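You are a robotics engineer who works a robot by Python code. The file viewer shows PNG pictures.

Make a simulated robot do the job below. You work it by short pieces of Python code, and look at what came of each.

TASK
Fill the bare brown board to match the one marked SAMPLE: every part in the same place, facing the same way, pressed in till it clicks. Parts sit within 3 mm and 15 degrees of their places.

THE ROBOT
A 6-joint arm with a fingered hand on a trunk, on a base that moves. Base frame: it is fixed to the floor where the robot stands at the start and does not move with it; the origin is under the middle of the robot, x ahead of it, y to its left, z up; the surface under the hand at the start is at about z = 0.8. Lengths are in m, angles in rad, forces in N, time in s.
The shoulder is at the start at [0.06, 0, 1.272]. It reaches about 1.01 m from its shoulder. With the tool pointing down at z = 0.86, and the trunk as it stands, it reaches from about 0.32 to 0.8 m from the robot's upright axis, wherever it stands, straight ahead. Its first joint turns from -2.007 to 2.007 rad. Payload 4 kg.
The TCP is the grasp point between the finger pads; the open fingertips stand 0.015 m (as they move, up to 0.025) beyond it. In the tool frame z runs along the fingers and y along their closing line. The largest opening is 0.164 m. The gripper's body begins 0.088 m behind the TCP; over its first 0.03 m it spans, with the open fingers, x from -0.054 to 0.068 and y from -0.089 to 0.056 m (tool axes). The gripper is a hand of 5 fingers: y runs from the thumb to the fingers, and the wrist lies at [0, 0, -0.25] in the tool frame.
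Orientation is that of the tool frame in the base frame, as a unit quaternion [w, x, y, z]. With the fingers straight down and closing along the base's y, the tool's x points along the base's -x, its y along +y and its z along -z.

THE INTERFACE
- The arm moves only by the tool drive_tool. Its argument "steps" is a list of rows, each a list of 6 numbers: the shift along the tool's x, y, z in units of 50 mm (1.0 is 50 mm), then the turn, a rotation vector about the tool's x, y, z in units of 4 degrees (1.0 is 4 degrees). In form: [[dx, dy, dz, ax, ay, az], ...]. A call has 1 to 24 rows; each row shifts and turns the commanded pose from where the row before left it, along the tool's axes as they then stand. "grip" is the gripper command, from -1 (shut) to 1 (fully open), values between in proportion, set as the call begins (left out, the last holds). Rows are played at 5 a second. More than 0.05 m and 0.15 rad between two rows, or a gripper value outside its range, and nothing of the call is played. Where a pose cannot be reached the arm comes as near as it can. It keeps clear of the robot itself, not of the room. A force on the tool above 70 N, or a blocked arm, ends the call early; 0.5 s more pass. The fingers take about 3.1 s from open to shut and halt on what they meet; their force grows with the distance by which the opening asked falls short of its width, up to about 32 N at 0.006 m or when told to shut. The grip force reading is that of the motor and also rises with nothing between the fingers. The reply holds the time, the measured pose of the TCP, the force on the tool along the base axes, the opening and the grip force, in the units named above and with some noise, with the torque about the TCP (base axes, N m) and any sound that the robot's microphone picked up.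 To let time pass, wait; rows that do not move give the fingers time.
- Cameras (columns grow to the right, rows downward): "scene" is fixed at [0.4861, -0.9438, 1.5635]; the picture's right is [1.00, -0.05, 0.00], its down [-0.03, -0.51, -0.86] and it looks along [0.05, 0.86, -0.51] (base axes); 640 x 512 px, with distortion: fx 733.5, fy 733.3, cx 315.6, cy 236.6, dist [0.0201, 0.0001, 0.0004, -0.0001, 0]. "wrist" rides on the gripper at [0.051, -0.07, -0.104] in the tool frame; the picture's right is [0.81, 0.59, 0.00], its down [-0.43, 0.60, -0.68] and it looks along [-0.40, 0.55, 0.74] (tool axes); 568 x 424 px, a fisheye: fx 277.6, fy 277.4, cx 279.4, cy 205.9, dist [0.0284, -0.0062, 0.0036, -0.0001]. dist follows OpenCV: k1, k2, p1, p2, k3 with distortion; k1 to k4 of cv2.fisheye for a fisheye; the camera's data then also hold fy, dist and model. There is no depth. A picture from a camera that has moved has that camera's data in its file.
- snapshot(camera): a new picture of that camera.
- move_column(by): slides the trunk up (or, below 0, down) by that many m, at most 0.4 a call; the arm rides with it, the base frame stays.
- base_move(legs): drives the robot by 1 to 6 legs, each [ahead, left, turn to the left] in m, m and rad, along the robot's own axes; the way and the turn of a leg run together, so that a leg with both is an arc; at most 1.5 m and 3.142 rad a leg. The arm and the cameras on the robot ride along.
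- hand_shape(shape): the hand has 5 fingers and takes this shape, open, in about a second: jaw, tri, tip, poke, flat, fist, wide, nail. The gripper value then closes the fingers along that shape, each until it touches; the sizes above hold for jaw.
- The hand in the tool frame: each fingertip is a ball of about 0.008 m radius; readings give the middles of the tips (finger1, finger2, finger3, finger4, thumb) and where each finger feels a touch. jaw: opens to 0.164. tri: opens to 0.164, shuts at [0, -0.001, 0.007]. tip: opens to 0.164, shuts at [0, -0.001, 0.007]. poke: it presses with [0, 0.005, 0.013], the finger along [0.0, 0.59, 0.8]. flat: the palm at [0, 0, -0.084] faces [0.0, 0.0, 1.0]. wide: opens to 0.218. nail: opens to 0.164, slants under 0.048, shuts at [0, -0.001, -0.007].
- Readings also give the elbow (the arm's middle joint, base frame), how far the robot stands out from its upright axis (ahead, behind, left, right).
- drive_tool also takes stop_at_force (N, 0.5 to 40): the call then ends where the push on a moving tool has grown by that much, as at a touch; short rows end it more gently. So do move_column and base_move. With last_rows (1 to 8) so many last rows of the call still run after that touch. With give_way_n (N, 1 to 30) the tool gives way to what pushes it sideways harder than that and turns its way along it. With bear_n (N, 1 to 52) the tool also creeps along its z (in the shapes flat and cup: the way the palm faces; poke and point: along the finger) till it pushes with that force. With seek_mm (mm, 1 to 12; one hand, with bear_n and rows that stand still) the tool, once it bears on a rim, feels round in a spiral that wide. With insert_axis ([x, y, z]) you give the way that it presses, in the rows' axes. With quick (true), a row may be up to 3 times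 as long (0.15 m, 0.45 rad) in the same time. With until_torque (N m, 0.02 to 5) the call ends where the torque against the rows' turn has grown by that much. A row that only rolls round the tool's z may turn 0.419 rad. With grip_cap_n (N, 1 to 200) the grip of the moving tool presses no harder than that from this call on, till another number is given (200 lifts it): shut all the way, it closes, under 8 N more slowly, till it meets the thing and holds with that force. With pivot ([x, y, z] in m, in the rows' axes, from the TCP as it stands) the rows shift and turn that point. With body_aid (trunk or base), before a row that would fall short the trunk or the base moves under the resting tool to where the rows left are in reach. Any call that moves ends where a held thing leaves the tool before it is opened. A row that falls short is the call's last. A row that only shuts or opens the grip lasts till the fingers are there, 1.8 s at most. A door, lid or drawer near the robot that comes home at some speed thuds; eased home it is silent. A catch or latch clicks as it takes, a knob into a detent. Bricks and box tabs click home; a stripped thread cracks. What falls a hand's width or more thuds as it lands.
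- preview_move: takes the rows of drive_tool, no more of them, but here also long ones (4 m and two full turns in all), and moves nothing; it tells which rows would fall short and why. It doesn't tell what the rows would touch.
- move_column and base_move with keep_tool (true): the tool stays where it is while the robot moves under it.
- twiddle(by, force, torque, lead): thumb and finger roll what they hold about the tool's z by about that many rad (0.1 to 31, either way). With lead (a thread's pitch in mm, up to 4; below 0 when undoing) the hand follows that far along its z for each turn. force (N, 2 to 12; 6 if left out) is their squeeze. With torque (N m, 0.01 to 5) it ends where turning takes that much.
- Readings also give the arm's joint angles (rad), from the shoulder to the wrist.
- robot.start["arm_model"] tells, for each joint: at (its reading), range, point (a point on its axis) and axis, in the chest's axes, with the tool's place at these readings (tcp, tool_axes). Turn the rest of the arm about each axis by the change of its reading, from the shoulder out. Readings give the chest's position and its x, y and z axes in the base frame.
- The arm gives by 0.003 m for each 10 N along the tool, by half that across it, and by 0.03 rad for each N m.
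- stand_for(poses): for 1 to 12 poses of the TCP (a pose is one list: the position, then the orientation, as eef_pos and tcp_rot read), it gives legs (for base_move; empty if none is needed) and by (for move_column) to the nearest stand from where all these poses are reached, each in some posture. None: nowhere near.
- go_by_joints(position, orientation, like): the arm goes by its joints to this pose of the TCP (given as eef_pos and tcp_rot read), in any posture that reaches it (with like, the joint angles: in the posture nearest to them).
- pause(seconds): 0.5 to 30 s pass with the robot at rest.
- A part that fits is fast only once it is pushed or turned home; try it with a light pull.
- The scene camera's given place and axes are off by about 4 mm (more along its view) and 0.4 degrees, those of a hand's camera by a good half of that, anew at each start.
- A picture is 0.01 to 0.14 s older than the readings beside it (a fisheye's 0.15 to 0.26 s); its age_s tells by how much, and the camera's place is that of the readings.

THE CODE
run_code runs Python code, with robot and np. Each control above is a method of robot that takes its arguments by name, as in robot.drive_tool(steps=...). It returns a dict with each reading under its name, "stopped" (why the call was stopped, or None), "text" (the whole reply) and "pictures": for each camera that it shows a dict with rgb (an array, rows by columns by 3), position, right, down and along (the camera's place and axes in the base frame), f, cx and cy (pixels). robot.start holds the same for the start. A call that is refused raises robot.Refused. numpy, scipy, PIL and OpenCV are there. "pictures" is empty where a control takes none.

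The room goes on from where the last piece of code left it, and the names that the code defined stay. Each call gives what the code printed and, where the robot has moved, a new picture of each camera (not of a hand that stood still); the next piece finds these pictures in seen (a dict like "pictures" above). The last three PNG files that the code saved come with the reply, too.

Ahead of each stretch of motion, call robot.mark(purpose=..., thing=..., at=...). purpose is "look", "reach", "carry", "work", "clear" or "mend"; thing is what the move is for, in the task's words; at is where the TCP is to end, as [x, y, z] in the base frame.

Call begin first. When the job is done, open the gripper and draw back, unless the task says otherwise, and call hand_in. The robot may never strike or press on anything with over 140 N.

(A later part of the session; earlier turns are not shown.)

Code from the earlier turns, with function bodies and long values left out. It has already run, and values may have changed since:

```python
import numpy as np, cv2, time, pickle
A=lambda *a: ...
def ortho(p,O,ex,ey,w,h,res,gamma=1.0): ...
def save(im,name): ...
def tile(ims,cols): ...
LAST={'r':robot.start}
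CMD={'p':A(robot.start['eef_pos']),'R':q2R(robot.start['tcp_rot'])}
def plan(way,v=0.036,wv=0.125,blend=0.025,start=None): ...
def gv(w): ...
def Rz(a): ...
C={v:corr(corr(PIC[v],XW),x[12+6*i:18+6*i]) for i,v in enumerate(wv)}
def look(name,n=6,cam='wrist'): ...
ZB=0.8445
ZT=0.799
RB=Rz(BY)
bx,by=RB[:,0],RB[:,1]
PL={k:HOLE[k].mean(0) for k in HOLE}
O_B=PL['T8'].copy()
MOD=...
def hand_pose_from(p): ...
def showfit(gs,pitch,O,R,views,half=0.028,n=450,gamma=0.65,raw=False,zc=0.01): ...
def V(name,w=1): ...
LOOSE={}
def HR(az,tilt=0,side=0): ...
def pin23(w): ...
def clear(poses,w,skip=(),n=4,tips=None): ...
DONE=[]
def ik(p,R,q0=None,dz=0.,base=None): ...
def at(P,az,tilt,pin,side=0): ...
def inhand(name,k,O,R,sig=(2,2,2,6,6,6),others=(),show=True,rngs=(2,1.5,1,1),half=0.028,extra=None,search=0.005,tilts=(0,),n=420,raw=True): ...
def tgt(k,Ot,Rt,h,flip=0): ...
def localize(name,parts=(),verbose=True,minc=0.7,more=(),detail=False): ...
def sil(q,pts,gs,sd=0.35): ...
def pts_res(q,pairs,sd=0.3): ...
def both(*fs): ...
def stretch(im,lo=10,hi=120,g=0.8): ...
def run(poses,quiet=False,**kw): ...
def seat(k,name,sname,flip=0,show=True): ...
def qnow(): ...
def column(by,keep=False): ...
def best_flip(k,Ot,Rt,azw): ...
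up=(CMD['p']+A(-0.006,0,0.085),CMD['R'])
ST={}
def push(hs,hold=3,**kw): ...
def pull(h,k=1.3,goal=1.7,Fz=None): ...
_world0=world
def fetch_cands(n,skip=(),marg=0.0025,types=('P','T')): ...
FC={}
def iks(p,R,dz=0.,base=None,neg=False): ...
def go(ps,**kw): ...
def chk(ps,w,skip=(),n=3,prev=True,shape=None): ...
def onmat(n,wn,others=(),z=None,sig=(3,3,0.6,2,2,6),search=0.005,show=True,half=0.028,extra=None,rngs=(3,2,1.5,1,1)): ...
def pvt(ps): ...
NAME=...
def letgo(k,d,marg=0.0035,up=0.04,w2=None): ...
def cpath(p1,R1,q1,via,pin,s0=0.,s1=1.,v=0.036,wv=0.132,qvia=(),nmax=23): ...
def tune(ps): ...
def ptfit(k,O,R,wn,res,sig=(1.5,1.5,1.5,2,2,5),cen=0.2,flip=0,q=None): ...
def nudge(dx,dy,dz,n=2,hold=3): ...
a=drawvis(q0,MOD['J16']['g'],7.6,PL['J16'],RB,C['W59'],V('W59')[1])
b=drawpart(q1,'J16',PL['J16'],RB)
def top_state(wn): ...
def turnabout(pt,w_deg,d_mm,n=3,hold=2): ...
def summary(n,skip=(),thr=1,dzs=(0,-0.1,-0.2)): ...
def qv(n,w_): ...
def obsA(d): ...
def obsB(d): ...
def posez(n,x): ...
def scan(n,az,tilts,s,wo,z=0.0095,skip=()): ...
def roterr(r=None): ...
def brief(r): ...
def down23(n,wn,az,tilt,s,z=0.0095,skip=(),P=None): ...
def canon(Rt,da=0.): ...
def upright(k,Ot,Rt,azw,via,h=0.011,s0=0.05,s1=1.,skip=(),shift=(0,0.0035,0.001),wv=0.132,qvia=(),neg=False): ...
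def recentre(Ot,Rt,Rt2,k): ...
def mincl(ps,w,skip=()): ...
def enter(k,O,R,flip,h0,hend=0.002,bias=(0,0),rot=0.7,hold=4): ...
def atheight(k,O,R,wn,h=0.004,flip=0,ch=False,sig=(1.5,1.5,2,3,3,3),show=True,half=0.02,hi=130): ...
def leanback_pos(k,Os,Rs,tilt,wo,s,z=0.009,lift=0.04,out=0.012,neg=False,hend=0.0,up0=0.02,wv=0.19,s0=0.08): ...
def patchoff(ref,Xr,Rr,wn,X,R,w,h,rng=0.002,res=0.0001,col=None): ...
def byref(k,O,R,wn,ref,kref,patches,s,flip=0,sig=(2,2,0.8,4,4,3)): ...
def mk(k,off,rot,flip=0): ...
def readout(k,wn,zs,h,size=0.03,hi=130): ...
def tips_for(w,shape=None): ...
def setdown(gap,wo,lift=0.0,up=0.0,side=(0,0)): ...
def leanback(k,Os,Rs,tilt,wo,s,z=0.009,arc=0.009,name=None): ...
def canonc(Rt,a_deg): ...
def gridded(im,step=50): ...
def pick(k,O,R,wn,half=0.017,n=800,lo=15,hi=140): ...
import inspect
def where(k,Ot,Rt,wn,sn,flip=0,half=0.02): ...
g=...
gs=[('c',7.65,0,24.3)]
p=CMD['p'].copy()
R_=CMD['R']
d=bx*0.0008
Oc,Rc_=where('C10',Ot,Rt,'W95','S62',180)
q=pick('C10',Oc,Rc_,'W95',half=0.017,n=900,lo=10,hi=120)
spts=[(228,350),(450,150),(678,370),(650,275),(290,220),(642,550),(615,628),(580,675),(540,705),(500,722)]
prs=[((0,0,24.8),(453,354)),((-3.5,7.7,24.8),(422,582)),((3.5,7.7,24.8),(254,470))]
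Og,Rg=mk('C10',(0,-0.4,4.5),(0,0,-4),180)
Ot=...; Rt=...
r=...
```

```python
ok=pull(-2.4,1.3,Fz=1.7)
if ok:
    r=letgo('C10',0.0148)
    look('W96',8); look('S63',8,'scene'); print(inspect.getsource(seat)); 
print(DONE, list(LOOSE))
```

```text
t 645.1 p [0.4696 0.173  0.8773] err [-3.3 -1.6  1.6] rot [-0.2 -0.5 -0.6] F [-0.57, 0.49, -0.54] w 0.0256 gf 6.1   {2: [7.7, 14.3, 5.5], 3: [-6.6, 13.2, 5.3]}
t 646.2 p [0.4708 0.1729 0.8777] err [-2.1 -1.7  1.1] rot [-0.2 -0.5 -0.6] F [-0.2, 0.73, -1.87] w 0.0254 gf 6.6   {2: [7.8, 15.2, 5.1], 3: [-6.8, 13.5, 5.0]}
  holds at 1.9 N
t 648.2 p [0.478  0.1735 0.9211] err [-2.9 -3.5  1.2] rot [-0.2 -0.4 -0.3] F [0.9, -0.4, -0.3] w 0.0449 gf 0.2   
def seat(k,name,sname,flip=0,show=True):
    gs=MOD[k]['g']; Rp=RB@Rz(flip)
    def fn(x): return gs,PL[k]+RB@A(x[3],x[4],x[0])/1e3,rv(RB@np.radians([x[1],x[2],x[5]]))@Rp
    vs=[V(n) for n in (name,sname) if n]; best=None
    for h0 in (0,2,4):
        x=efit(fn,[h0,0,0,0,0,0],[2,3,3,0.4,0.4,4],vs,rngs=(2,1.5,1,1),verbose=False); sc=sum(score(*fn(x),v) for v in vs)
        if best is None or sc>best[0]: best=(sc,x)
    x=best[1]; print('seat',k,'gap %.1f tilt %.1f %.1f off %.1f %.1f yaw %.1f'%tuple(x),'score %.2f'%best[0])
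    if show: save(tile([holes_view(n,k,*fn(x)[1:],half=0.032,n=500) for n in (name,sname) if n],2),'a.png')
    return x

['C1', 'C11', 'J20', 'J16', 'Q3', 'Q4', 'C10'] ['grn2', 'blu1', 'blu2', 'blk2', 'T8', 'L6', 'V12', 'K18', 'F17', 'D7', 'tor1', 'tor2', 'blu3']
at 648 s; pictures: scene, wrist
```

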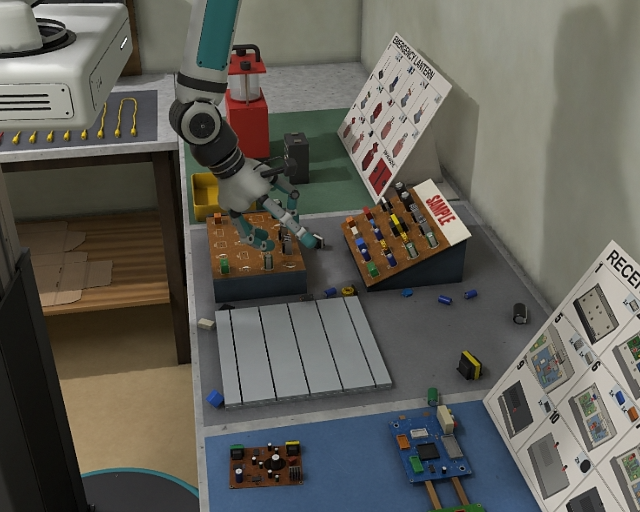

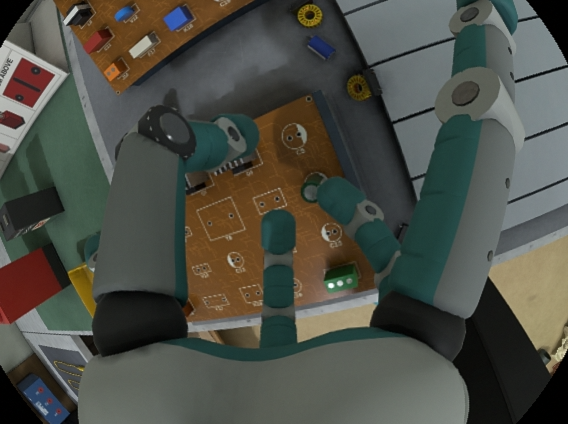

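```python
localize('W96',verbose=True); x=seat('C10','W96','S63',180)
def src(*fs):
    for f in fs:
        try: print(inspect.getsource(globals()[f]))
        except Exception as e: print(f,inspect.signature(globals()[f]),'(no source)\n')
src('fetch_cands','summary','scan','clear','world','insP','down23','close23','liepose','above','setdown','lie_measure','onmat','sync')
```

```text
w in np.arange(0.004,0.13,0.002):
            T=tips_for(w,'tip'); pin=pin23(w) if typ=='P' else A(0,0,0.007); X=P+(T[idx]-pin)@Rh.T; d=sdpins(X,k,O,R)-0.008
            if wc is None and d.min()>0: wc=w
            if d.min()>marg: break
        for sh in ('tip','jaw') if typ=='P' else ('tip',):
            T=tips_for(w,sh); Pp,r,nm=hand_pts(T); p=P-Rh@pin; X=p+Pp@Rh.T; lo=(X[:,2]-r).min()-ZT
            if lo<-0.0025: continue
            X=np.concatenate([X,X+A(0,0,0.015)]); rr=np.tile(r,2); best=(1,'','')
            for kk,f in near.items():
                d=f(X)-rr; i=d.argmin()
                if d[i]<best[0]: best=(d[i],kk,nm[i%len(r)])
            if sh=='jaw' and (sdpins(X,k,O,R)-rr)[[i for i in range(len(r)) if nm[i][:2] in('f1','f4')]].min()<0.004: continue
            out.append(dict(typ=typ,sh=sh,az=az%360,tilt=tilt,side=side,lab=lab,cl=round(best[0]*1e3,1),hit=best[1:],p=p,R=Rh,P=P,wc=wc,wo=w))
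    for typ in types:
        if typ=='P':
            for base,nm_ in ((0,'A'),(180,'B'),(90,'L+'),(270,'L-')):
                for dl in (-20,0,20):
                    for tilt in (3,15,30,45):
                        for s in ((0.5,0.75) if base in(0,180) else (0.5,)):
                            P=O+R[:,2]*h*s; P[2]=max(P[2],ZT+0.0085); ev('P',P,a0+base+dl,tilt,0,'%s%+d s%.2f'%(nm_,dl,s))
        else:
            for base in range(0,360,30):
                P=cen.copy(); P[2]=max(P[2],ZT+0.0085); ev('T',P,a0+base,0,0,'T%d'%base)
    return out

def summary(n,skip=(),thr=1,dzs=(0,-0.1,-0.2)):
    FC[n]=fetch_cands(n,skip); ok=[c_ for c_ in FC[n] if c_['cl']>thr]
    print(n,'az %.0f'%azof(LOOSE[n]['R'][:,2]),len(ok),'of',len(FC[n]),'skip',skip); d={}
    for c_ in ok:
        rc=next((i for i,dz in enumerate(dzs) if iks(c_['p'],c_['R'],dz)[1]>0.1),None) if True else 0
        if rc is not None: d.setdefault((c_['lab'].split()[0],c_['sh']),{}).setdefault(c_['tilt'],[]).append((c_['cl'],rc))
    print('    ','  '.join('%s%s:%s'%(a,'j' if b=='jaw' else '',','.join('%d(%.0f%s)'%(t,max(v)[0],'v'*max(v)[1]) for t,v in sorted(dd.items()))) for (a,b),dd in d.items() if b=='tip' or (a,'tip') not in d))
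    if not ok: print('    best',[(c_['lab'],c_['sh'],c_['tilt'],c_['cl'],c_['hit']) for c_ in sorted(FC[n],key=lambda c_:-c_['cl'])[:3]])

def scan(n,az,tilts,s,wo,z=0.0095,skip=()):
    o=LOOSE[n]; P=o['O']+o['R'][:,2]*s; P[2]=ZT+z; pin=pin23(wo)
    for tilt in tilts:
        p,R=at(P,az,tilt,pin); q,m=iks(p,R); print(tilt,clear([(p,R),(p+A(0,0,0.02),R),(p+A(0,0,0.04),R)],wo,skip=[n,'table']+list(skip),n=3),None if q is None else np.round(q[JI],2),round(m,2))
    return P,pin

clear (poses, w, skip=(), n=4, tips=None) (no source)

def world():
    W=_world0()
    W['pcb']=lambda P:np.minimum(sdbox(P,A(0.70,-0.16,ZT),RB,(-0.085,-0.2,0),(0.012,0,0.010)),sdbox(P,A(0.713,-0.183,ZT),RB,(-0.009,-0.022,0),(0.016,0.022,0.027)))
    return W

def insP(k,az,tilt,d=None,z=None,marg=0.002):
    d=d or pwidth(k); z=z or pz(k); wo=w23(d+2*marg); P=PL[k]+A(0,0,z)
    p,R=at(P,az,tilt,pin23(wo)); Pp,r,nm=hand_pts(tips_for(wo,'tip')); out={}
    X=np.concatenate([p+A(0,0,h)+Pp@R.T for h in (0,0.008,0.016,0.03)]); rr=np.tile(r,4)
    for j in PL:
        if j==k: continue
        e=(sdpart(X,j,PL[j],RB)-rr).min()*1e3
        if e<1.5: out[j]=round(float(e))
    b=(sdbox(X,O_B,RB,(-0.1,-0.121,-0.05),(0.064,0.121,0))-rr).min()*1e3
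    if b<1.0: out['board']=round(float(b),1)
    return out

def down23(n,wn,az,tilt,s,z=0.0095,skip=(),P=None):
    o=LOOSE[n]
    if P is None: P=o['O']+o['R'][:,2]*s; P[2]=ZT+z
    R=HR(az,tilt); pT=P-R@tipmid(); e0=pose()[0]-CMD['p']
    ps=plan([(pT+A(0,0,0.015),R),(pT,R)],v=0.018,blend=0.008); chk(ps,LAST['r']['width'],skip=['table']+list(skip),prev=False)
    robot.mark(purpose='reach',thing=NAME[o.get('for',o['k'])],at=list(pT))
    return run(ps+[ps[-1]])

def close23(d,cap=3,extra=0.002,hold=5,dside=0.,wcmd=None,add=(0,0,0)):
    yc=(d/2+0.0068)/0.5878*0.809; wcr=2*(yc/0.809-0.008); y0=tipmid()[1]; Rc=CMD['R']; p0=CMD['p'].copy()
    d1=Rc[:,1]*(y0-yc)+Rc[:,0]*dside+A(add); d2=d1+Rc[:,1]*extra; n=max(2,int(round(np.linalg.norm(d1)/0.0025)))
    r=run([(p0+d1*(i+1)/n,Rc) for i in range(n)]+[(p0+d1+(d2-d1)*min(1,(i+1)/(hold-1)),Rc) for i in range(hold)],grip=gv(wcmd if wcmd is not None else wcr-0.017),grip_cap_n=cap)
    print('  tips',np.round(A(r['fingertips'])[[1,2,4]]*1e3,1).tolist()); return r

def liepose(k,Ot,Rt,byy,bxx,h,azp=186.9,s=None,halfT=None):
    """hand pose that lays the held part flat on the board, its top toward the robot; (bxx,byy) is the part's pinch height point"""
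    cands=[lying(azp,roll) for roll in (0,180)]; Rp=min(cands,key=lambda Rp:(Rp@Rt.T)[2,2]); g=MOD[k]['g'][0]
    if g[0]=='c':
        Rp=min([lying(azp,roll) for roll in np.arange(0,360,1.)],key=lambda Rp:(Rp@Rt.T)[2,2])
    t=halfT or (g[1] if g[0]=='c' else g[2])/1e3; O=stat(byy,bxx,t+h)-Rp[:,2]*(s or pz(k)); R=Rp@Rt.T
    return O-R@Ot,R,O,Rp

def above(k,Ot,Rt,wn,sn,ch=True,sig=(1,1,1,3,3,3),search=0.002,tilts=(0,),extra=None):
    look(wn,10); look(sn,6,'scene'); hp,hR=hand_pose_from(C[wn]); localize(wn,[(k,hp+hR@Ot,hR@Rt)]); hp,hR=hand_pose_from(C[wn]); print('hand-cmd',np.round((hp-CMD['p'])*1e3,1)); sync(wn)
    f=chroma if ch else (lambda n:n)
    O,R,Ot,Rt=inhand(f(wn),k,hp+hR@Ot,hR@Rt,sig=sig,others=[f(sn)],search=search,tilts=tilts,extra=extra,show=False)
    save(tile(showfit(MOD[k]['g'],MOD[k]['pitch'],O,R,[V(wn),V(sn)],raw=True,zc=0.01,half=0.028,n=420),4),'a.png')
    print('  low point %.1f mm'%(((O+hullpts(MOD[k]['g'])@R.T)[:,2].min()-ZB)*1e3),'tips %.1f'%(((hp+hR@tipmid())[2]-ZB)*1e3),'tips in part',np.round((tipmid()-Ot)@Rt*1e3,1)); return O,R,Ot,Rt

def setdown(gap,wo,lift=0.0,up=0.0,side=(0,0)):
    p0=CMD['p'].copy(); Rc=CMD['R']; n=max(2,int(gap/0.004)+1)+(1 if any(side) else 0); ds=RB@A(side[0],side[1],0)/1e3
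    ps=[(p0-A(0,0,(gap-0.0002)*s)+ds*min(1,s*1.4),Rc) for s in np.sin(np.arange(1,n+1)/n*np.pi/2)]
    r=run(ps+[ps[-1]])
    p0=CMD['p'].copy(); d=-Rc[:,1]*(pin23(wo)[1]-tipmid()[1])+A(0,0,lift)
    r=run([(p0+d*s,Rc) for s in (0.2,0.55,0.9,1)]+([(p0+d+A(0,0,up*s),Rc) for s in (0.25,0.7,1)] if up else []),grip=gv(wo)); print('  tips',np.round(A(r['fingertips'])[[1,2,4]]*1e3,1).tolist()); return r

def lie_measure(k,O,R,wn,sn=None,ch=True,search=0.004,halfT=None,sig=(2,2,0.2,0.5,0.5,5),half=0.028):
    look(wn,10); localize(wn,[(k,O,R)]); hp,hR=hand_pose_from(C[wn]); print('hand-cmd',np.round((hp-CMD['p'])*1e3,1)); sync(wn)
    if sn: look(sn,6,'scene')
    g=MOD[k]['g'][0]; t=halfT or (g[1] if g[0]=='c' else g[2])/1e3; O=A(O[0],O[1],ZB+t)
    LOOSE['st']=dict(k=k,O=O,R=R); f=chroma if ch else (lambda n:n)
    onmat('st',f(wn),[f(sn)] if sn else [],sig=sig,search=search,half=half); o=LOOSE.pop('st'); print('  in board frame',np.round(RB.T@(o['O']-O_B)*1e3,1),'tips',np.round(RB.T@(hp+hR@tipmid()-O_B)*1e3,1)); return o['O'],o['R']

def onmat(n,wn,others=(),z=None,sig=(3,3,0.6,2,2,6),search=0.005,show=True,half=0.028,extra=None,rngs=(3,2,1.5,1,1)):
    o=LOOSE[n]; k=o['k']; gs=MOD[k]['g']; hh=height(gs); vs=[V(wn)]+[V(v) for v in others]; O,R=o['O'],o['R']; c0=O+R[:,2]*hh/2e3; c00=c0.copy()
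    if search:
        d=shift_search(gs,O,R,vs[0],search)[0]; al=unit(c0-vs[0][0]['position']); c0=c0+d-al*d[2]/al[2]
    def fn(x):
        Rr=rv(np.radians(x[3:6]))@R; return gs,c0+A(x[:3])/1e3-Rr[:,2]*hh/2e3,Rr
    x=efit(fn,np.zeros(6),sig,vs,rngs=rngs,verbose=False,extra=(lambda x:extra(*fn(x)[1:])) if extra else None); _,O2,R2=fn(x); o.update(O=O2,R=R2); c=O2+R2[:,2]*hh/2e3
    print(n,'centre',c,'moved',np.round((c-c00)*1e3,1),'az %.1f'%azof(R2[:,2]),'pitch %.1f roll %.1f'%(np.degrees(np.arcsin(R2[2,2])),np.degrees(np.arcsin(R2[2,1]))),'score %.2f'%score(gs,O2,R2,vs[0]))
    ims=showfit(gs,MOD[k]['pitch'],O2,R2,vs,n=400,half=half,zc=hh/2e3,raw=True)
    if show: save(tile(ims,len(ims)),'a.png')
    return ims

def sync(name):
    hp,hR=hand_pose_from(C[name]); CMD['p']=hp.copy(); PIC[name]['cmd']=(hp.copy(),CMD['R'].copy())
at 648 s; pictures: a.png
```

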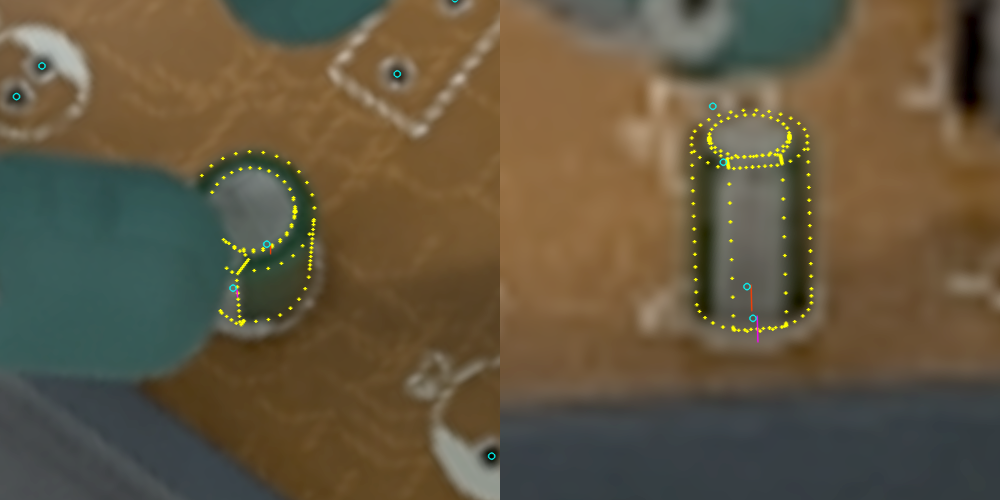

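```python
for n,o in LOOSE.items():
    print(n,o['k'],o.get('for'),np.round(o['O'],4),'z',np.round(o['R'][:,2],2),'y',np.round(o['R'][:,1],2))
print({k:np.round(RB.T@(PL[k]-O_B)*1e3)[:2].tolist() for k in PL})
print({k:round(MOD[k]['pitch'],1) for k in MOD})
for k in ['T8','L6','V12','K18','F17','D7','L9']: print(k,[tuple(round(v,1) if not isinstance(v,str) else v for v in g) for g in MOD[k]['g']])
im=ortho(C['S63'],A(0.63,0.1,ZT+0.008),A(0,-1,0),A(-1,0,0),0.66,0.66,0.0005)
save(stretch(im,10,220,0.8),'a.png')
im=ortho(C['W96'],A(0.63,0.15,ZT+0.008),A(0,-1,0),A(-1,0,0),0.44,0.56,0.0004)
save(stretch(im,10,200,0.8),'b.png')
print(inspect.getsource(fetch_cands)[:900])
```

```text
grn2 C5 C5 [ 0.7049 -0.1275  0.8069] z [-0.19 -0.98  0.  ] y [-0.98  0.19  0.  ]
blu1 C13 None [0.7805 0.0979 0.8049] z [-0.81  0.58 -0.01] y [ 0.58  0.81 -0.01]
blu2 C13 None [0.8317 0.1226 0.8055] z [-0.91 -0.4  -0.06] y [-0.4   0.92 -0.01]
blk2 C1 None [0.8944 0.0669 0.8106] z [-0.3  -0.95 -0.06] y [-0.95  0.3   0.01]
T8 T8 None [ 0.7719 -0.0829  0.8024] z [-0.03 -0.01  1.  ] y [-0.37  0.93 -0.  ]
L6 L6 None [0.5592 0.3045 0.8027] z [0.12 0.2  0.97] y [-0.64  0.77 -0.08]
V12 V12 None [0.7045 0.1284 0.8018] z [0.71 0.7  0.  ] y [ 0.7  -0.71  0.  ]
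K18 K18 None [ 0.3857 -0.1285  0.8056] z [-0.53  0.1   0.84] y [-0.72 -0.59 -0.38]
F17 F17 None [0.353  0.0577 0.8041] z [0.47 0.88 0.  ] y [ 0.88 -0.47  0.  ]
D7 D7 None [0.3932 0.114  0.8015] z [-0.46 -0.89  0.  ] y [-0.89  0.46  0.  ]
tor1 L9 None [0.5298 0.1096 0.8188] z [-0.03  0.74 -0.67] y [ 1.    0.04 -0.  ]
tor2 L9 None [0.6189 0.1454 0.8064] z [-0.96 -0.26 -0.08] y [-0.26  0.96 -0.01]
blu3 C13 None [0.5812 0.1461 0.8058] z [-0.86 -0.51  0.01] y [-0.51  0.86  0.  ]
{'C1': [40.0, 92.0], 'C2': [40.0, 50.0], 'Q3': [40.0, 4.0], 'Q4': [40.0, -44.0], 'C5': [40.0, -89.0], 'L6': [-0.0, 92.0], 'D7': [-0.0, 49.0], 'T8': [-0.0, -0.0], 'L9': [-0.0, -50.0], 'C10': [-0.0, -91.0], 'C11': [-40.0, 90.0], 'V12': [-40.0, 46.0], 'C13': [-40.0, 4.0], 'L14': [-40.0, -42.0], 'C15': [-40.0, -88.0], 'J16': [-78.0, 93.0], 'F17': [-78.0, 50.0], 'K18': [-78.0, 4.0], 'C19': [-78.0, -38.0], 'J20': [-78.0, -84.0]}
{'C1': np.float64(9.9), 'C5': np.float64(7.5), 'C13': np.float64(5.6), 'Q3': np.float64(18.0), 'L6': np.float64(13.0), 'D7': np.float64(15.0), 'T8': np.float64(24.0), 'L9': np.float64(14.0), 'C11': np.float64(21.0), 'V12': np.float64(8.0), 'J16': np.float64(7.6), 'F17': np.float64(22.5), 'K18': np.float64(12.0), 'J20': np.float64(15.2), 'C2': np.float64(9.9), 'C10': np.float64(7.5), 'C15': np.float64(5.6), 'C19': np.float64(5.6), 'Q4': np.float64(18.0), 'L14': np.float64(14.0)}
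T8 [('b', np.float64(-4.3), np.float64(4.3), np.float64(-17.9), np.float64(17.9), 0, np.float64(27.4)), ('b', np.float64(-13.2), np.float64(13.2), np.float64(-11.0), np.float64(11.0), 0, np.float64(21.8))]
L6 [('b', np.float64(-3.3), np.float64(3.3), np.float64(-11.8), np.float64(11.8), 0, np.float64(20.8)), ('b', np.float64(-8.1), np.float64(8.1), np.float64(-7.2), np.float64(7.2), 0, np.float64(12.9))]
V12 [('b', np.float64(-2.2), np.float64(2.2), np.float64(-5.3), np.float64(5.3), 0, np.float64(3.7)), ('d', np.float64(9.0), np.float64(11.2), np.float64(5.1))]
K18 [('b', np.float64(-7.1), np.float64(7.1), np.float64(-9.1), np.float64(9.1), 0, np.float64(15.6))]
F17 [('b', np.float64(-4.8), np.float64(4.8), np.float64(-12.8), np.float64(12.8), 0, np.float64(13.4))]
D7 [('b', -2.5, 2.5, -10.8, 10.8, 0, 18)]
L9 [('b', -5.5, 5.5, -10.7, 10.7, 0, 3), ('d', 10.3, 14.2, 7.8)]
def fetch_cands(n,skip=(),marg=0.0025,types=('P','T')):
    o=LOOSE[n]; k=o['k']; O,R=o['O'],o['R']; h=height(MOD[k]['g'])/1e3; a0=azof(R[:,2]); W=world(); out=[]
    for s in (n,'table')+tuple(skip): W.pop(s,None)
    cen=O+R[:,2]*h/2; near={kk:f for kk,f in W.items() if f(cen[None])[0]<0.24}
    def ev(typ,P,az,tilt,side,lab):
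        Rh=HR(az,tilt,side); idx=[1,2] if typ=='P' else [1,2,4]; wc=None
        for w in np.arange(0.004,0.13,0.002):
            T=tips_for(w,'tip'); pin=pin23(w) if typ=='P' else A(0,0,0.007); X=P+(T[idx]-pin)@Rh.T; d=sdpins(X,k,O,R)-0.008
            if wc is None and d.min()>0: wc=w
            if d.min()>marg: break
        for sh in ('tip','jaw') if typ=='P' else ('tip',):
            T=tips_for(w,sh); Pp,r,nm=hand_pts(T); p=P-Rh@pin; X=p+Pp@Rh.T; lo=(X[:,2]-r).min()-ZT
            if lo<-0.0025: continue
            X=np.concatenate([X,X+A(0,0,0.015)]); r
at 648 s; pictures: a.png, b.png
```

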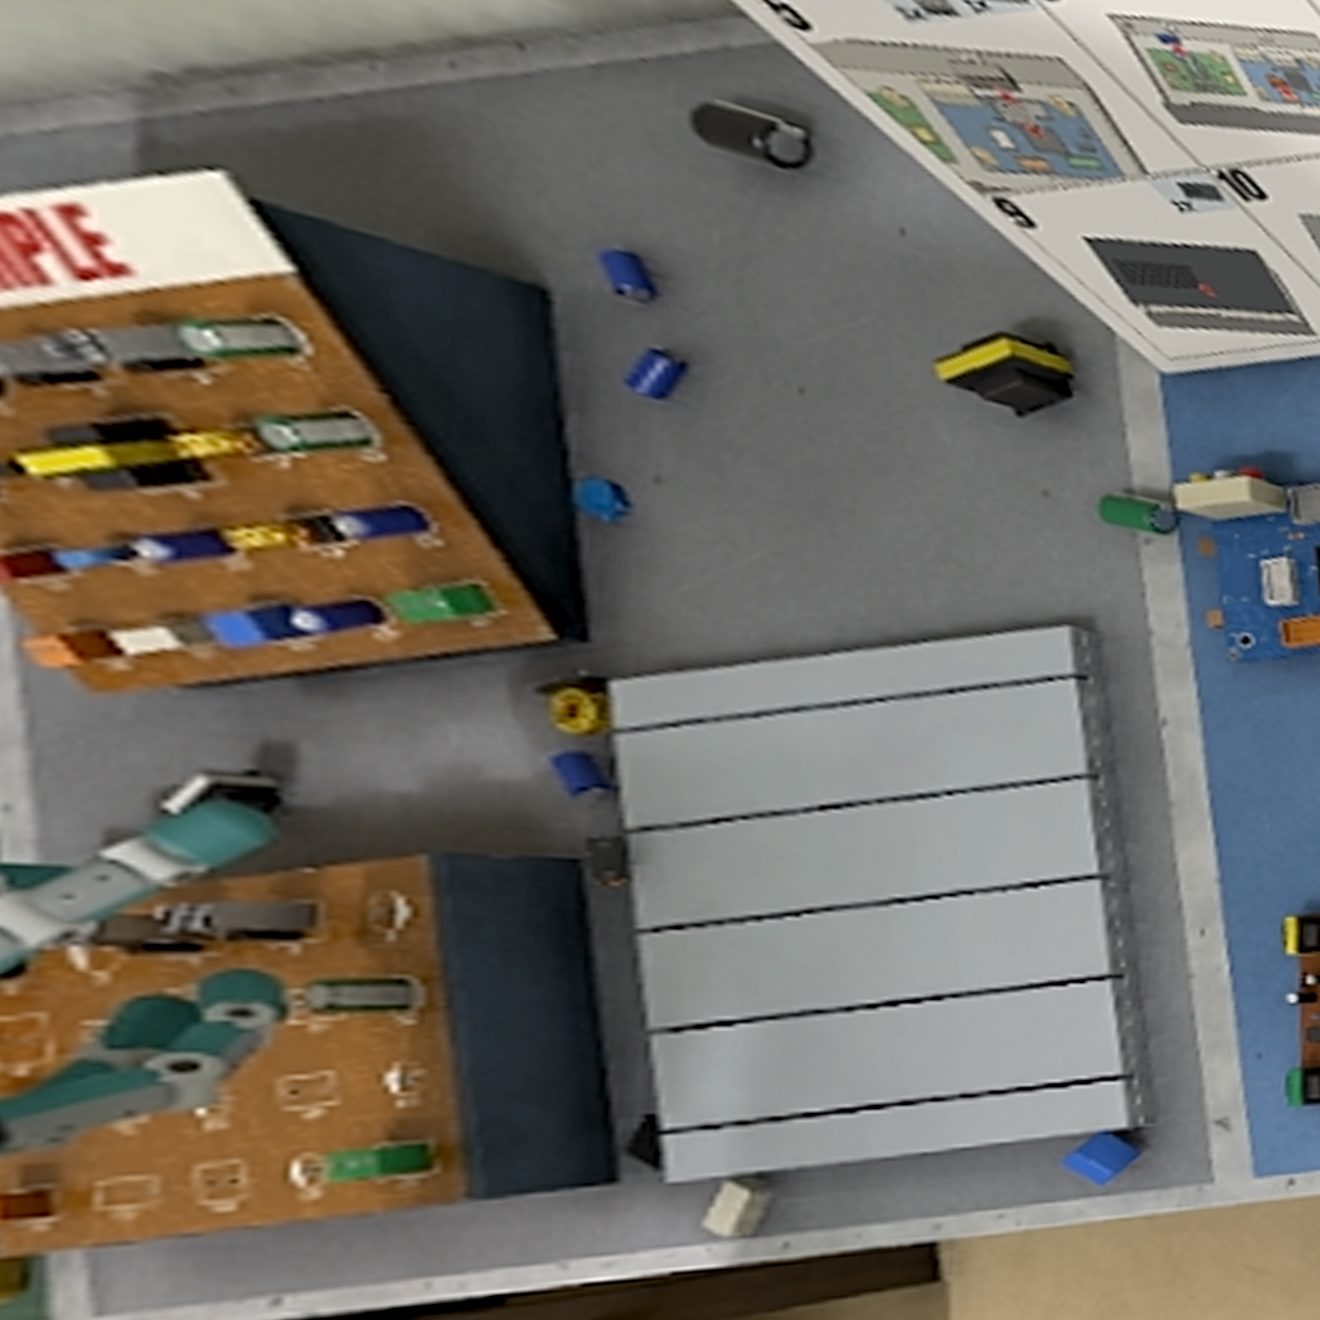

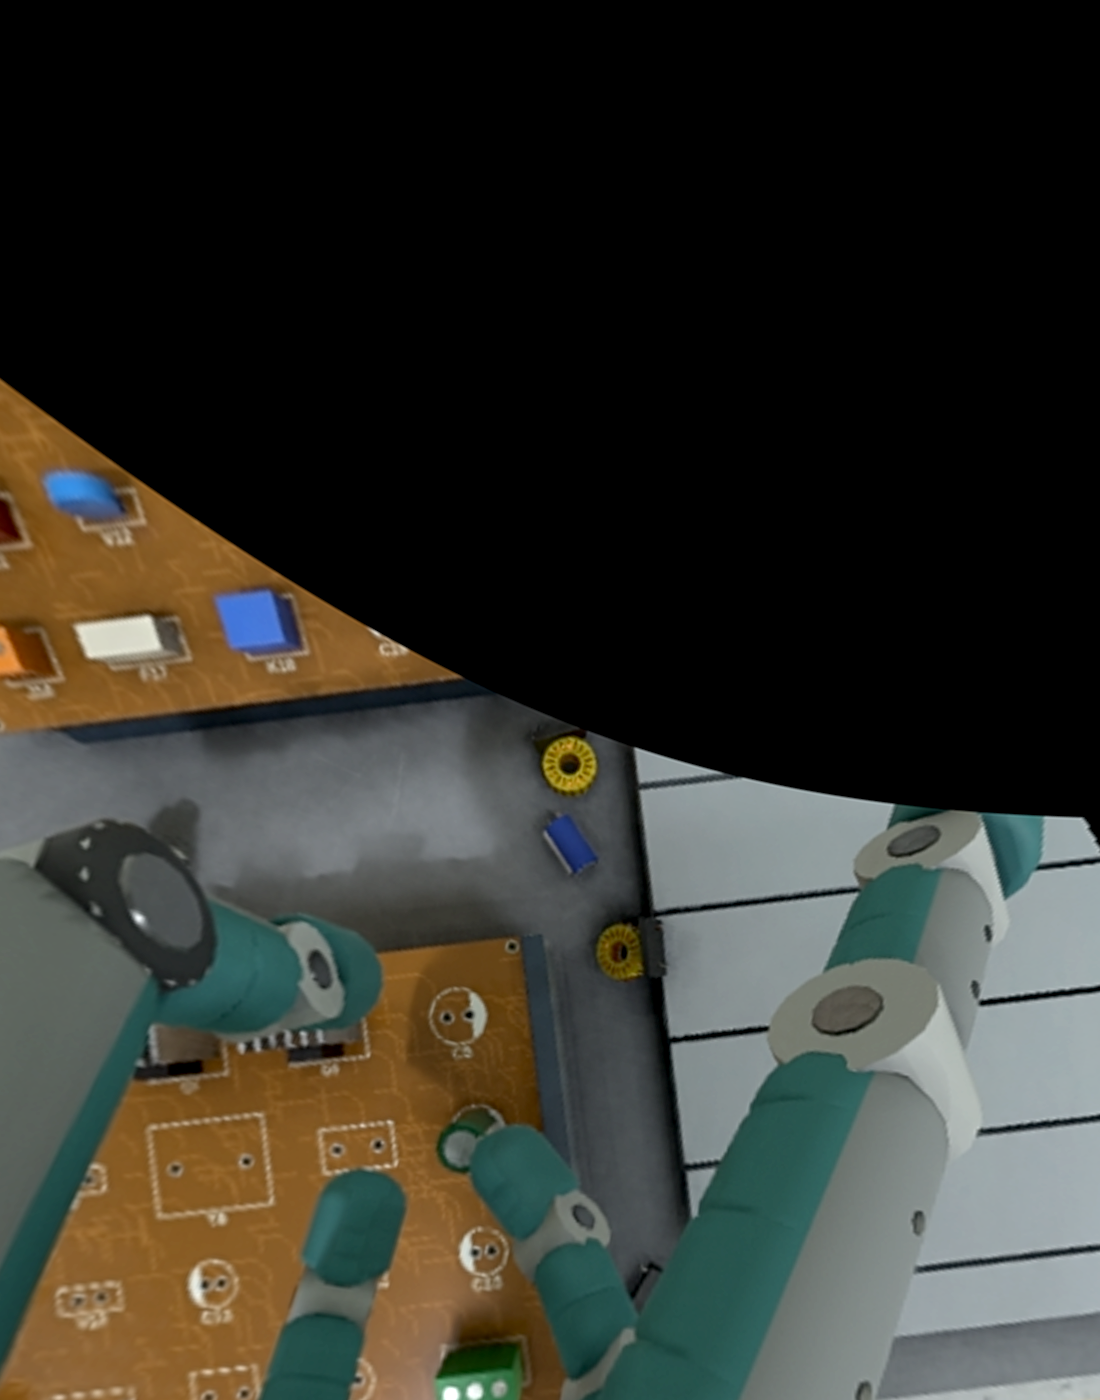

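```python
summary('blk2')
for c_ in sorted([c_ for c_ in FC['blk2'] if c_['cl']>1],key=lambda c_:-c_['cl'])[:14]:
    print(c_['typ'],c_['sh'],c_['lab'],round(c_['az']),c_['tilt'],c_['cl'],c_['hit'],round(c_['wo'],3),[ (dz,neg,round(iks(c_['p'],c_['R'],dz,neg=neg)[1],2)) for dz in (0,-0.1) for neg in (False,True)])
print(np.round(qnow(),2),LAST['r']['chest position'],LAST['r']['robot x, y, heading'],LAST['r']['stands out'])
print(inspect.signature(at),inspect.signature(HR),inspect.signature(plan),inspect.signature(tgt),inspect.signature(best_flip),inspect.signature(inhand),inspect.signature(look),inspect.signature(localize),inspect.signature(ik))
```

```text
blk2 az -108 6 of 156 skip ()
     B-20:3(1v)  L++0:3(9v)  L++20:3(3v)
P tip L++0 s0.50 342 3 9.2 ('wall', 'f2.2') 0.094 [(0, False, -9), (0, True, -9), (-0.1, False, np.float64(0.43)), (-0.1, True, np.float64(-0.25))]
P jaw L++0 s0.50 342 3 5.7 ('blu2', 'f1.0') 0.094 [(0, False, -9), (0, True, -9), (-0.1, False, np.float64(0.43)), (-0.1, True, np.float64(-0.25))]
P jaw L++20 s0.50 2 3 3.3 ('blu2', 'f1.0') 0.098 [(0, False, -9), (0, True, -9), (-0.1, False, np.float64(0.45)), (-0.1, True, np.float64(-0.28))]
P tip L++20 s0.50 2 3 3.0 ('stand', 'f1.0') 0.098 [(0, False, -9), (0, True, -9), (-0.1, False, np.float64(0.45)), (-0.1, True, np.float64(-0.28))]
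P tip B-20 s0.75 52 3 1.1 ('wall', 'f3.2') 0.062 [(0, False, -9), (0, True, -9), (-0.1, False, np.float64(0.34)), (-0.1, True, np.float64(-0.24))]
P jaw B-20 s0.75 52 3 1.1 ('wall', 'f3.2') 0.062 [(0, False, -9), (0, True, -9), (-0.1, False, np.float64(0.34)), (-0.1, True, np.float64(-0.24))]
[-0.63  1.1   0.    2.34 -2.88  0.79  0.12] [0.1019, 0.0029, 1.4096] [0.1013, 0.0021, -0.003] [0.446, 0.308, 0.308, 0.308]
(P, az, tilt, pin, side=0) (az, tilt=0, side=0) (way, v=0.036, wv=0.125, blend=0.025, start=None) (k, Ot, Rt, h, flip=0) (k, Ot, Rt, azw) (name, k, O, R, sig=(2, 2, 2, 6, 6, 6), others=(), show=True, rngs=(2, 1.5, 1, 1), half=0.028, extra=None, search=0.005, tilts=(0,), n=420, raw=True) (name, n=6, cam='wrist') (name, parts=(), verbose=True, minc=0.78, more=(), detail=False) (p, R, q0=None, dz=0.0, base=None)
at 648 s; pictures: none, as the robot has not moved
```

```python
o=LOOSE['blk2']; o['for']='C2'
if o['R'][0,1]<0: o['R']=o['R']@Rz(180)
ims=showfit(MOD['C1']['g'],MOD['C1']['pitch'],o['O'],o['R'],[V('S63')],n=500,half=0.035,zc=0.017,raw=True); save(tile(ims,len(ims)),'a.png')
c_=max(FC['blk2'],key=lambda c_:c_['cl']); wo=0.094; pin=pin23(wo); print(pin,c_['P'],c_['az'])
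P=c_['P'].copy(); pH,RH=at(P+A(0,0,0.135),c_['az'],5,pin); q1,m=iks(pH,RH); print(np.round(q1,2),m)
P0=CMD['p']+CMD['R']@pin; P1=pH+RH@pin
ps=cpath(pH,RH,q1,[(0.15,P0+A(0.01,-0.02,0.04)),(0.6,A(0.72,0.05,0.97))],pin,s0=0.05,s1=0.95,v=0.04,wv=0.14); print(len(ps))
chk(ps,wo,n=4)
print(clear([(pH-A(0,0,h),RH) for h in (0,0.05,0.1)],wo,n=3))
print(NAME)
```

```text
[0.     0.0445 0.007 ] [0.8893 0.0507 0.8095] 342.2712224608483
[-0.08  1.48  0.    0.69  0.04  1.05  0.37] 0.3645438292592069
23
23 rows, max 27 mm 0.19 rad clear [(7.5, 'wall', 'f2.2', 22), (30.5, 'bC10', 'f3.0', 0), (33.5, 'stand', 'f1.0', 22), (43.9, 'sC5', 'f1.0', 19)]
Traceback (most recent call last):
  File "code217", line 8, in <module>
    chk(ps,wo,n=4)
    ~~~^^^^^^^^^^^
TypeError: 'dict' object is not callable
at 648 s; pictures: a.png
```

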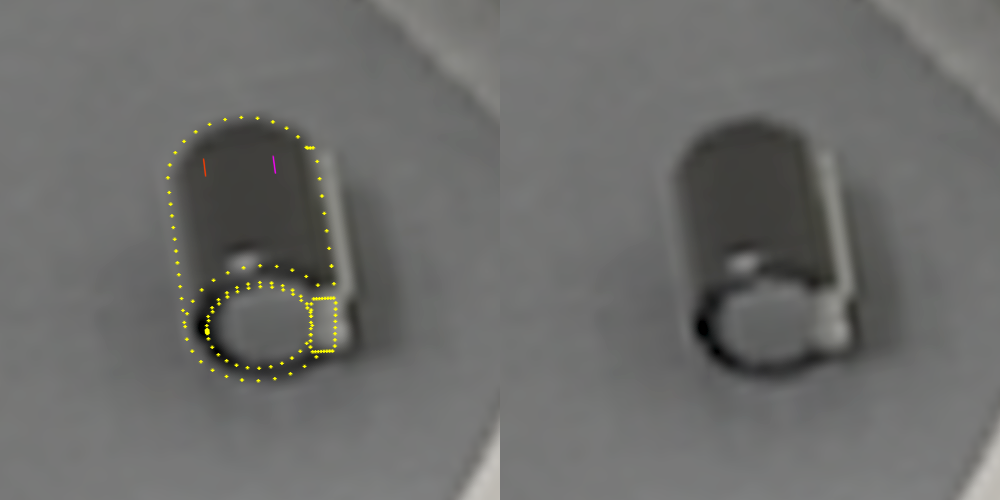

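```python
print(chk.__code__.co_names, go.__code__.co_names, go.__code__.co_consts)
def pv(ps,*a,**k):
    t=pvt(ps); print('  ',t); return t.startswith('every')
chk(ps,wo,n=4)
print(clear([(pH-A(0,0,h),RH) for h in (0,0.05,0.1)],wo,n=3))
print(NAME)
import types
FUN={k:v for k,v in globals().items() if isinstance(v,types.FunctionType)}; print(sorted(FUN))
```

```text
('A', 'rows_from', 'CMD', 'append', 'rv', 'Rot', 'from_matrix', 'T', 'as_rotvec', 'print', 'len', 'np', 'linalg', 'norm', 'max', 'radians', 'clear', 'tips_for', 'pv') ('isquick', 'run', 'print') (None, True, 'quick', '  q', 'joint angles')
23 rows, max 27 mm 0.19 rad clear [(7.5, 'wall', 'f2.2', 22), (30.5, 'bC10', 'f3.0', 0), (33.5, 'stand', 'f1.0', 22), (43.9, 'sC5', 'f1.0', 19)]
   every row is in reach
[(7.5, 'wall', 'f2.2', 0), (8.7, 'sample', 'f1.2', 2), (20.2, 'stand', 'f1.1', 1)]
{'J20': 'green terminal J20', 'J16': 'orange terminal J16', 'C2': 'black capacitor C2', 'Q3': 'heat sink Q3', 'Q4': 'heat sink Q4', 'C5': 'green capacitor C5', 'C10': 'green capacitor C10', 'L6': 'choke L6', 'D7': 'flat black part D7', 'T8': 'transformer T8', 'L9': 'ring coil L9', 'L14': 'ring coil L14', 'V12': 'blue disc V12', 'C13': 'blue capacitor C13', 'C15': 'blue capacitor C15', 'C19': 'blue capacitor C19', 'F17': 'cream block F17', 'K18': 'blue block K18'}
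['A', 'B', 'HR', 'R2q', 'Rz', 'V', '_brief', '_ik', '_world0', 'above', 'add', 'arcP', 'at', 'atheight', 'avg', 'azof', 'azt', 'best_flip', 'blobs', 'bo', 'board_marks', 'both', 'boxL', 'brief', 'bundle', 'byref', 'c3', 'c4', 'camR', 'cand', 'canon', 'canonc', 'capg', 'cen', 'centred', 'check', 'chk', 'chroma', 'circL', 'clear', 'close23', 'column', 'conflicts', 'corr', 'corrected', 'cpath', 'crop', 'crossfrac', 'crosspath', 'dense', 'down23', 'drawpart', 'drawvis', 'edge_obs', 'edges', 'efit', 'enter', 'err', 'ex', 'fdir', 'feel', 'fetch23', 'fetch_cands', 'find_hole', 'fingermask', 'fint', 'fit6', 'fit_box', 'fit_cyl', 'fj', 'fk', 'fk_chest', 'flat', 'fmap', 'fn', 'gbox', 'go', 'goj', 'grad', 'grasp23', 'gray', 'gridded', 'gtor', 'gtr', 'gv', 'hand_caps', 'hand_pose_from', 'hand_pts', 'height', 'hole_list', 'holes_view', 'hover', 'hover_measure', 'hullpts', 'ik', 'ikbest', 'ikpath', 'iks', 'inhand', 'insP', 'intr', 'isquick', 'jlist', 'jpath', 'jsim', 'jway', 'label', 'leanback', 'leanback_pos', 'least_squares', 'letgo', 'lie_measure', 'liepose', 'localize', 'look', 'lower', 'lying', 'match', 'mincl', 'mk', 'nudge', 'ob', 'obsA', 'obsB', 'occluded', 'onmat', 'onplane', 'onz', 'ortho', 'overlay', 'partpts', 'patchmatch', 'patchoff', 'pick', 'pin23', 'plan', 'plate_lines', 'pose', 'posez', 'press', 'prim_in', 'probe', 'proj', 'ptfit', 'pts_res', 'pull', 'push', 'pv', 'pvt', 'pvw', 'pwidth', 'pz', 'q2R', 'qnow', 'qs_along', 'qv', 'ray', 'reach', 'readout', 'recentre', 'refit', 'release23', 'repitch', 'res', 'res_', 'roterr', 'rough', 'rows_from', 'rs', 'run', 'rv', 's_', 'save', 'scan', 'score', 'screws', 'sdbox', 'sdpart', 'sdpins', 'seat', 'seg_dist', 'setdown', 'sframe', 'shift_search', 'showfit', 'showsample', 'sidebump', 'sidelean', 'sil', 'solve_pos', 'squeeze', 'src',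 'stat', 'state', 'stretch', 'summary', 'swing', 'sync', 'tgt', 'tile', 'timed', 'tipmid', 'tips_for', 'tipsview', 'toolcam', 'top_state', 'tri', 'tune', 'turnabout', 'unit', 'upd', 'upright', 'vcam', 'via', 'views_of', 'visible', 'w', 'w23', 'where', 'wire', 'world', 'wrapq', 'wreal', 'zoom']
at 648 s; pictures: scene, wrist
```

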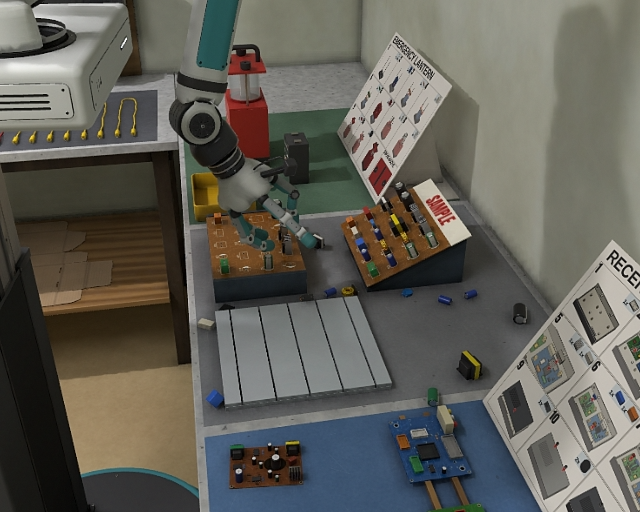

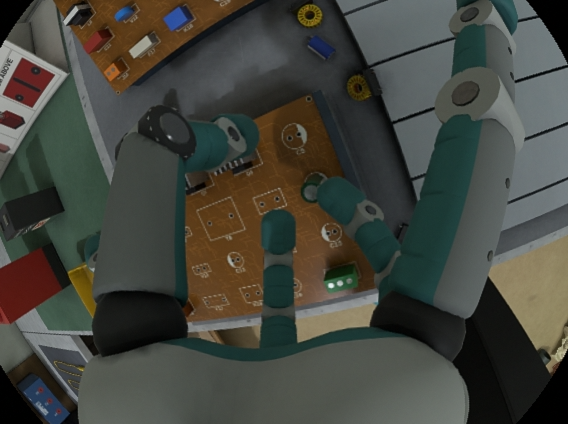

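```python
P=c_['P']+A(-0.012,0,0.002); pH,RH=at(P+A(0,0,0.135),c_['az'],3,pin); q1,m=iks(pH,RH)
ps=cpath(pH,RH,q1,[(0.15,P0+A(0.01,-0.02,0.04)),(0.6,A(0.72,0.05,0.97))],pin,s0=0.05,s1=0.95,v=0.04,wv=0.14)
chk(ps,wo,n=3,prev=False); print(clear([(pH-A(0,0,h),RH) for h in (0,0.05,0.1)],wo,n=3))
if pv(ps):
    robot.mark(purpose='reach',thing=NAME['C2'],at=list(pH-A(0,0,0.1)))
    r=go(ps,grip=gv(wo))
    if not r['stopped']:
        column(-0.1); look('W97',10); look('S64',6,'scene')
        hp,hR=hand_pose_from(C['W97']); print(np.round((hp-CMD['p'])*1e3,1))
        onmat('blk2','W97',['S64'],half=0.035)
```

```text
23 rows, max 27 mm 0.18 rad clear [(21.1, 'wall', 'f2.2', 22), (30.4, 'bC10', 'f3.0', 0), (38.2, 'stand', 'f1.0', 22)]
[(-2.6, 'sample', 'f1.2', 2), (7.2, 'stand', 'f1.1', 1), (21.1, 'wall', 'f2.2', 0)]
   every row is in reach
t 653.9 p [0.8322 0.0605 0.9575] err [-3.1 -3.6  1.7] rot [ 0.1  0.  -0.3] F [-0.7, 0.0, -0.8] w 0.0939 gf 0.1   
  q [-0.08, 1.36, 0.0, 0.929, 0.028, 0.897, 0.377]
t 655.7 p [0.8338 0.0616 0.858 ] err [-1.5 -2.5  2.2] rot [ 0.1  0.  -0.3] F [-0.1, -0.2, 0.2] w 0.0939 gf 0.1   
  chest [0.1039, 0.002, 1.3083]
[-3.2 -2.6  2.2]
blk2 centre [0.8888 0.0508 0.8094] moved [-0.5  0.1 -0.1] az -100.9 pitch -2.4 roll -0.3 score 0.44
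at 656 s; pictures: scene, wrist, a.png
```

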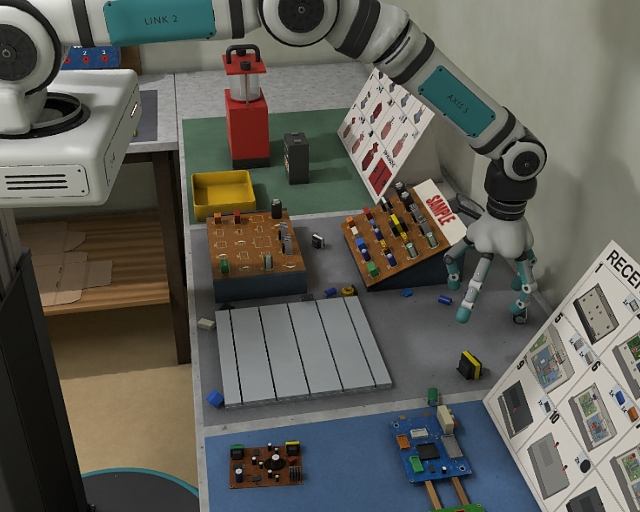

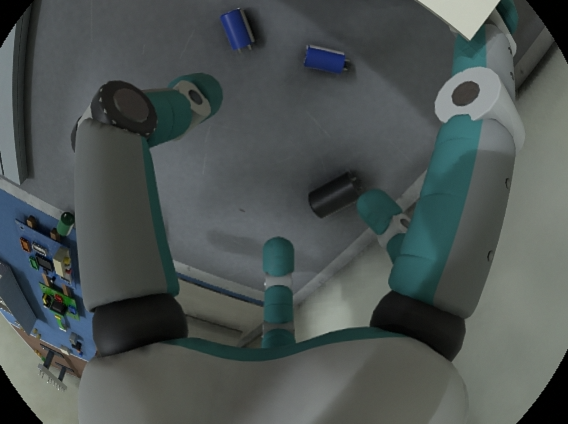

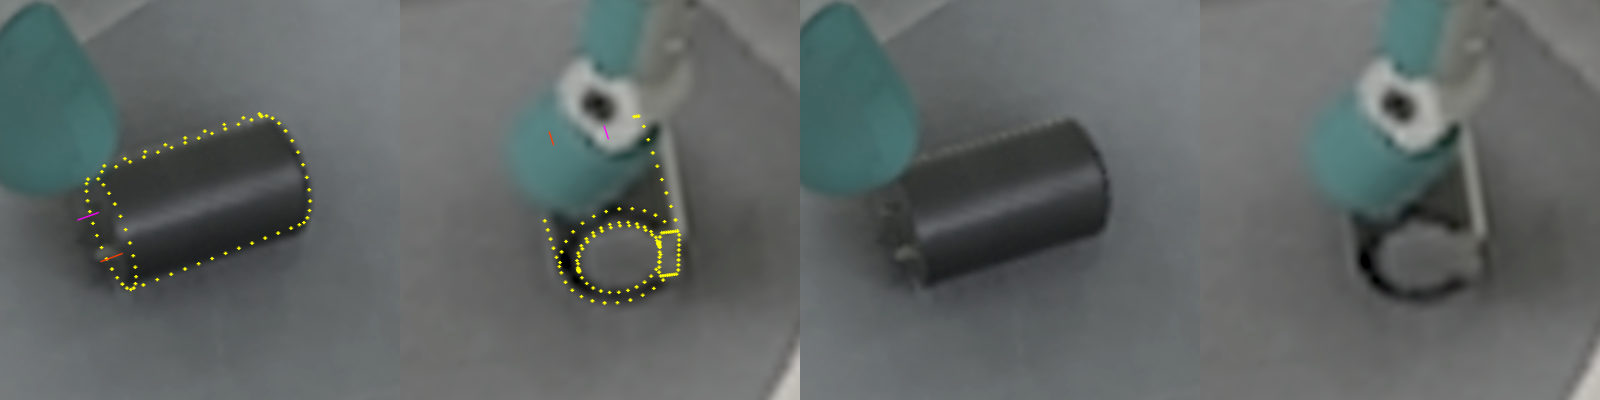

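```python
r=LAST['r']; print(np.round(A(r['fingertips'])*1e3,1).tolist(),r['touch']); print(np.round(tips_for(wo,'tip')*1e3,1).tolist())
print(r['text'][:600])
a=C['S63']['rgb'][170:300,335:480]; b=C['S64']['rgb'][170:300,335:480]
up=lambda x:cv2.resize(np.clip(x,0,255).astype(np.uint8),None,fx=4,fy=4,interpolation=cv2.INTER_CUBIC)
save(tile([up(a),up(b),up(128+3*(a.astype(float)-b))],3),'a.png')
g=lambda x:cv2.cvtColor(np.clip(x,0,255).astype(np.uint8),cv2.COLOR_RGB2GRAY).astype(np.float32)
print(cv2.phaseCorrelate(g(C['S63']['rgb'][190:280,345:425]),g(C['S64']['rgb'][190:280,345:425])))
im=np.clip(C['W97']['rgb'],0,255).astype(np.uint8).copy(); im=cv2.resize(im,None,fx=3,fy=3,interpolation=cv2.INTER_CUBIC); save(im,'b.png')
hp,hR=hand_pose_from(C['W97']); print(clear([(hp,hR)],wo,n=4))
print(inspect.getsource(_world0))
```

```text
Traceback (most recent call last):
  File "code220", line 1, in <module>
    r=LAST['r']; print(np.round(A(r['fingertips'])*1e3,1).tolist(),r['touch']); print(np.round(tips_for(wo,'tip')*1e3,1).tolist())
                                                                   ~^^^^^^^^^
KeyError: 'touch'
at 656 s; pictures: none, as the robot has not moved
```

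```python
print(np.round(A(r['fingertips'])*1e3,1).tolist()); print(np.round(tips_for(wo,'tip')*1e3,1).tolist())
a=C['S63']['rgb'][170:300,335:480]; b=C['S64']['rgb'][170:300,335:480]
up4=lambda x:cv2.resize(np.clip(x,0,255).astype(np.uint8),None,fx=4,fy=4,interpolation=cv2.INTER_CUBIC)
save(tile([up4(a),up4(b),up4(128+3*(a.astype(float)-b))],3),'a.png')
g_=lambda x:cv2.cvtColor(np.clip(x,0,255).astype(np.uint8),cv2.COLOR_RGB2GRAY).astype(np.float32)
print(cv2.phaseCorrelate(g_(C['S63']['rgb'][190:280,345:425]),g_(C['S64']['rgb'][190:280,345:425])))
im=np.clip(C['W97']['rgb'],0,255).astype(np.uint8).copy(); im=cv2.resize(im,None,fx=3,fy=3,interpolation=cv2.INTER_CUBIC); save(im,'b.png')
hp,hR=hand_pose_from(C['W97']); print(clear([(hp,hR)],wo,n=4))
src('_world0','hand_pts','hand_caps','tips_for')
```

```text
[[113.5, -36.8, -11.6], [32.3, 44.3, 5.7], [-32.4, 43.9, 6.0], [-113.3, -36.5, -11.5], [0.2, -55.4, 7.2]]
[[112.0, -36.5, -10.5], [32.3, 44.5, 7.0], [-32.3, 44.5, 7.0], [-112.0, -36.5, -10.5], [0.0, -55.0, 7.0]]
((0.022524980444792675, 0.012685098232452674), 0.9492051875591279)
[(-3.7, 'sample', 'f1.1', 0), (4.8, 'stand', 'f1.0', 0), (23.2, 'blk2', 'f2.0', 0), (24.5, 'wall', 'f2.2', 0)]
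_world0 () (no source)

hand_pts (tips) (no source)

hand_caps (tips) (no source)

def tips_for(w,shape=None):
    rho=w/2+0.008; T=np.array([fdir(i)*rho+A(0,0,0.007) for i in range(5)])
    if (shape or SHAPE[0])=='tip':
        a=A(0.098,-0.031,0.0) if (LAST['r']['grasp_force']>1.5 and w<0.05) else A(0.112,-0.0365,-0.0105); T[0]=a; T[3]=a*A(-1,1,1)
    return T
at 656 s; pictures: a.png, b.png
```

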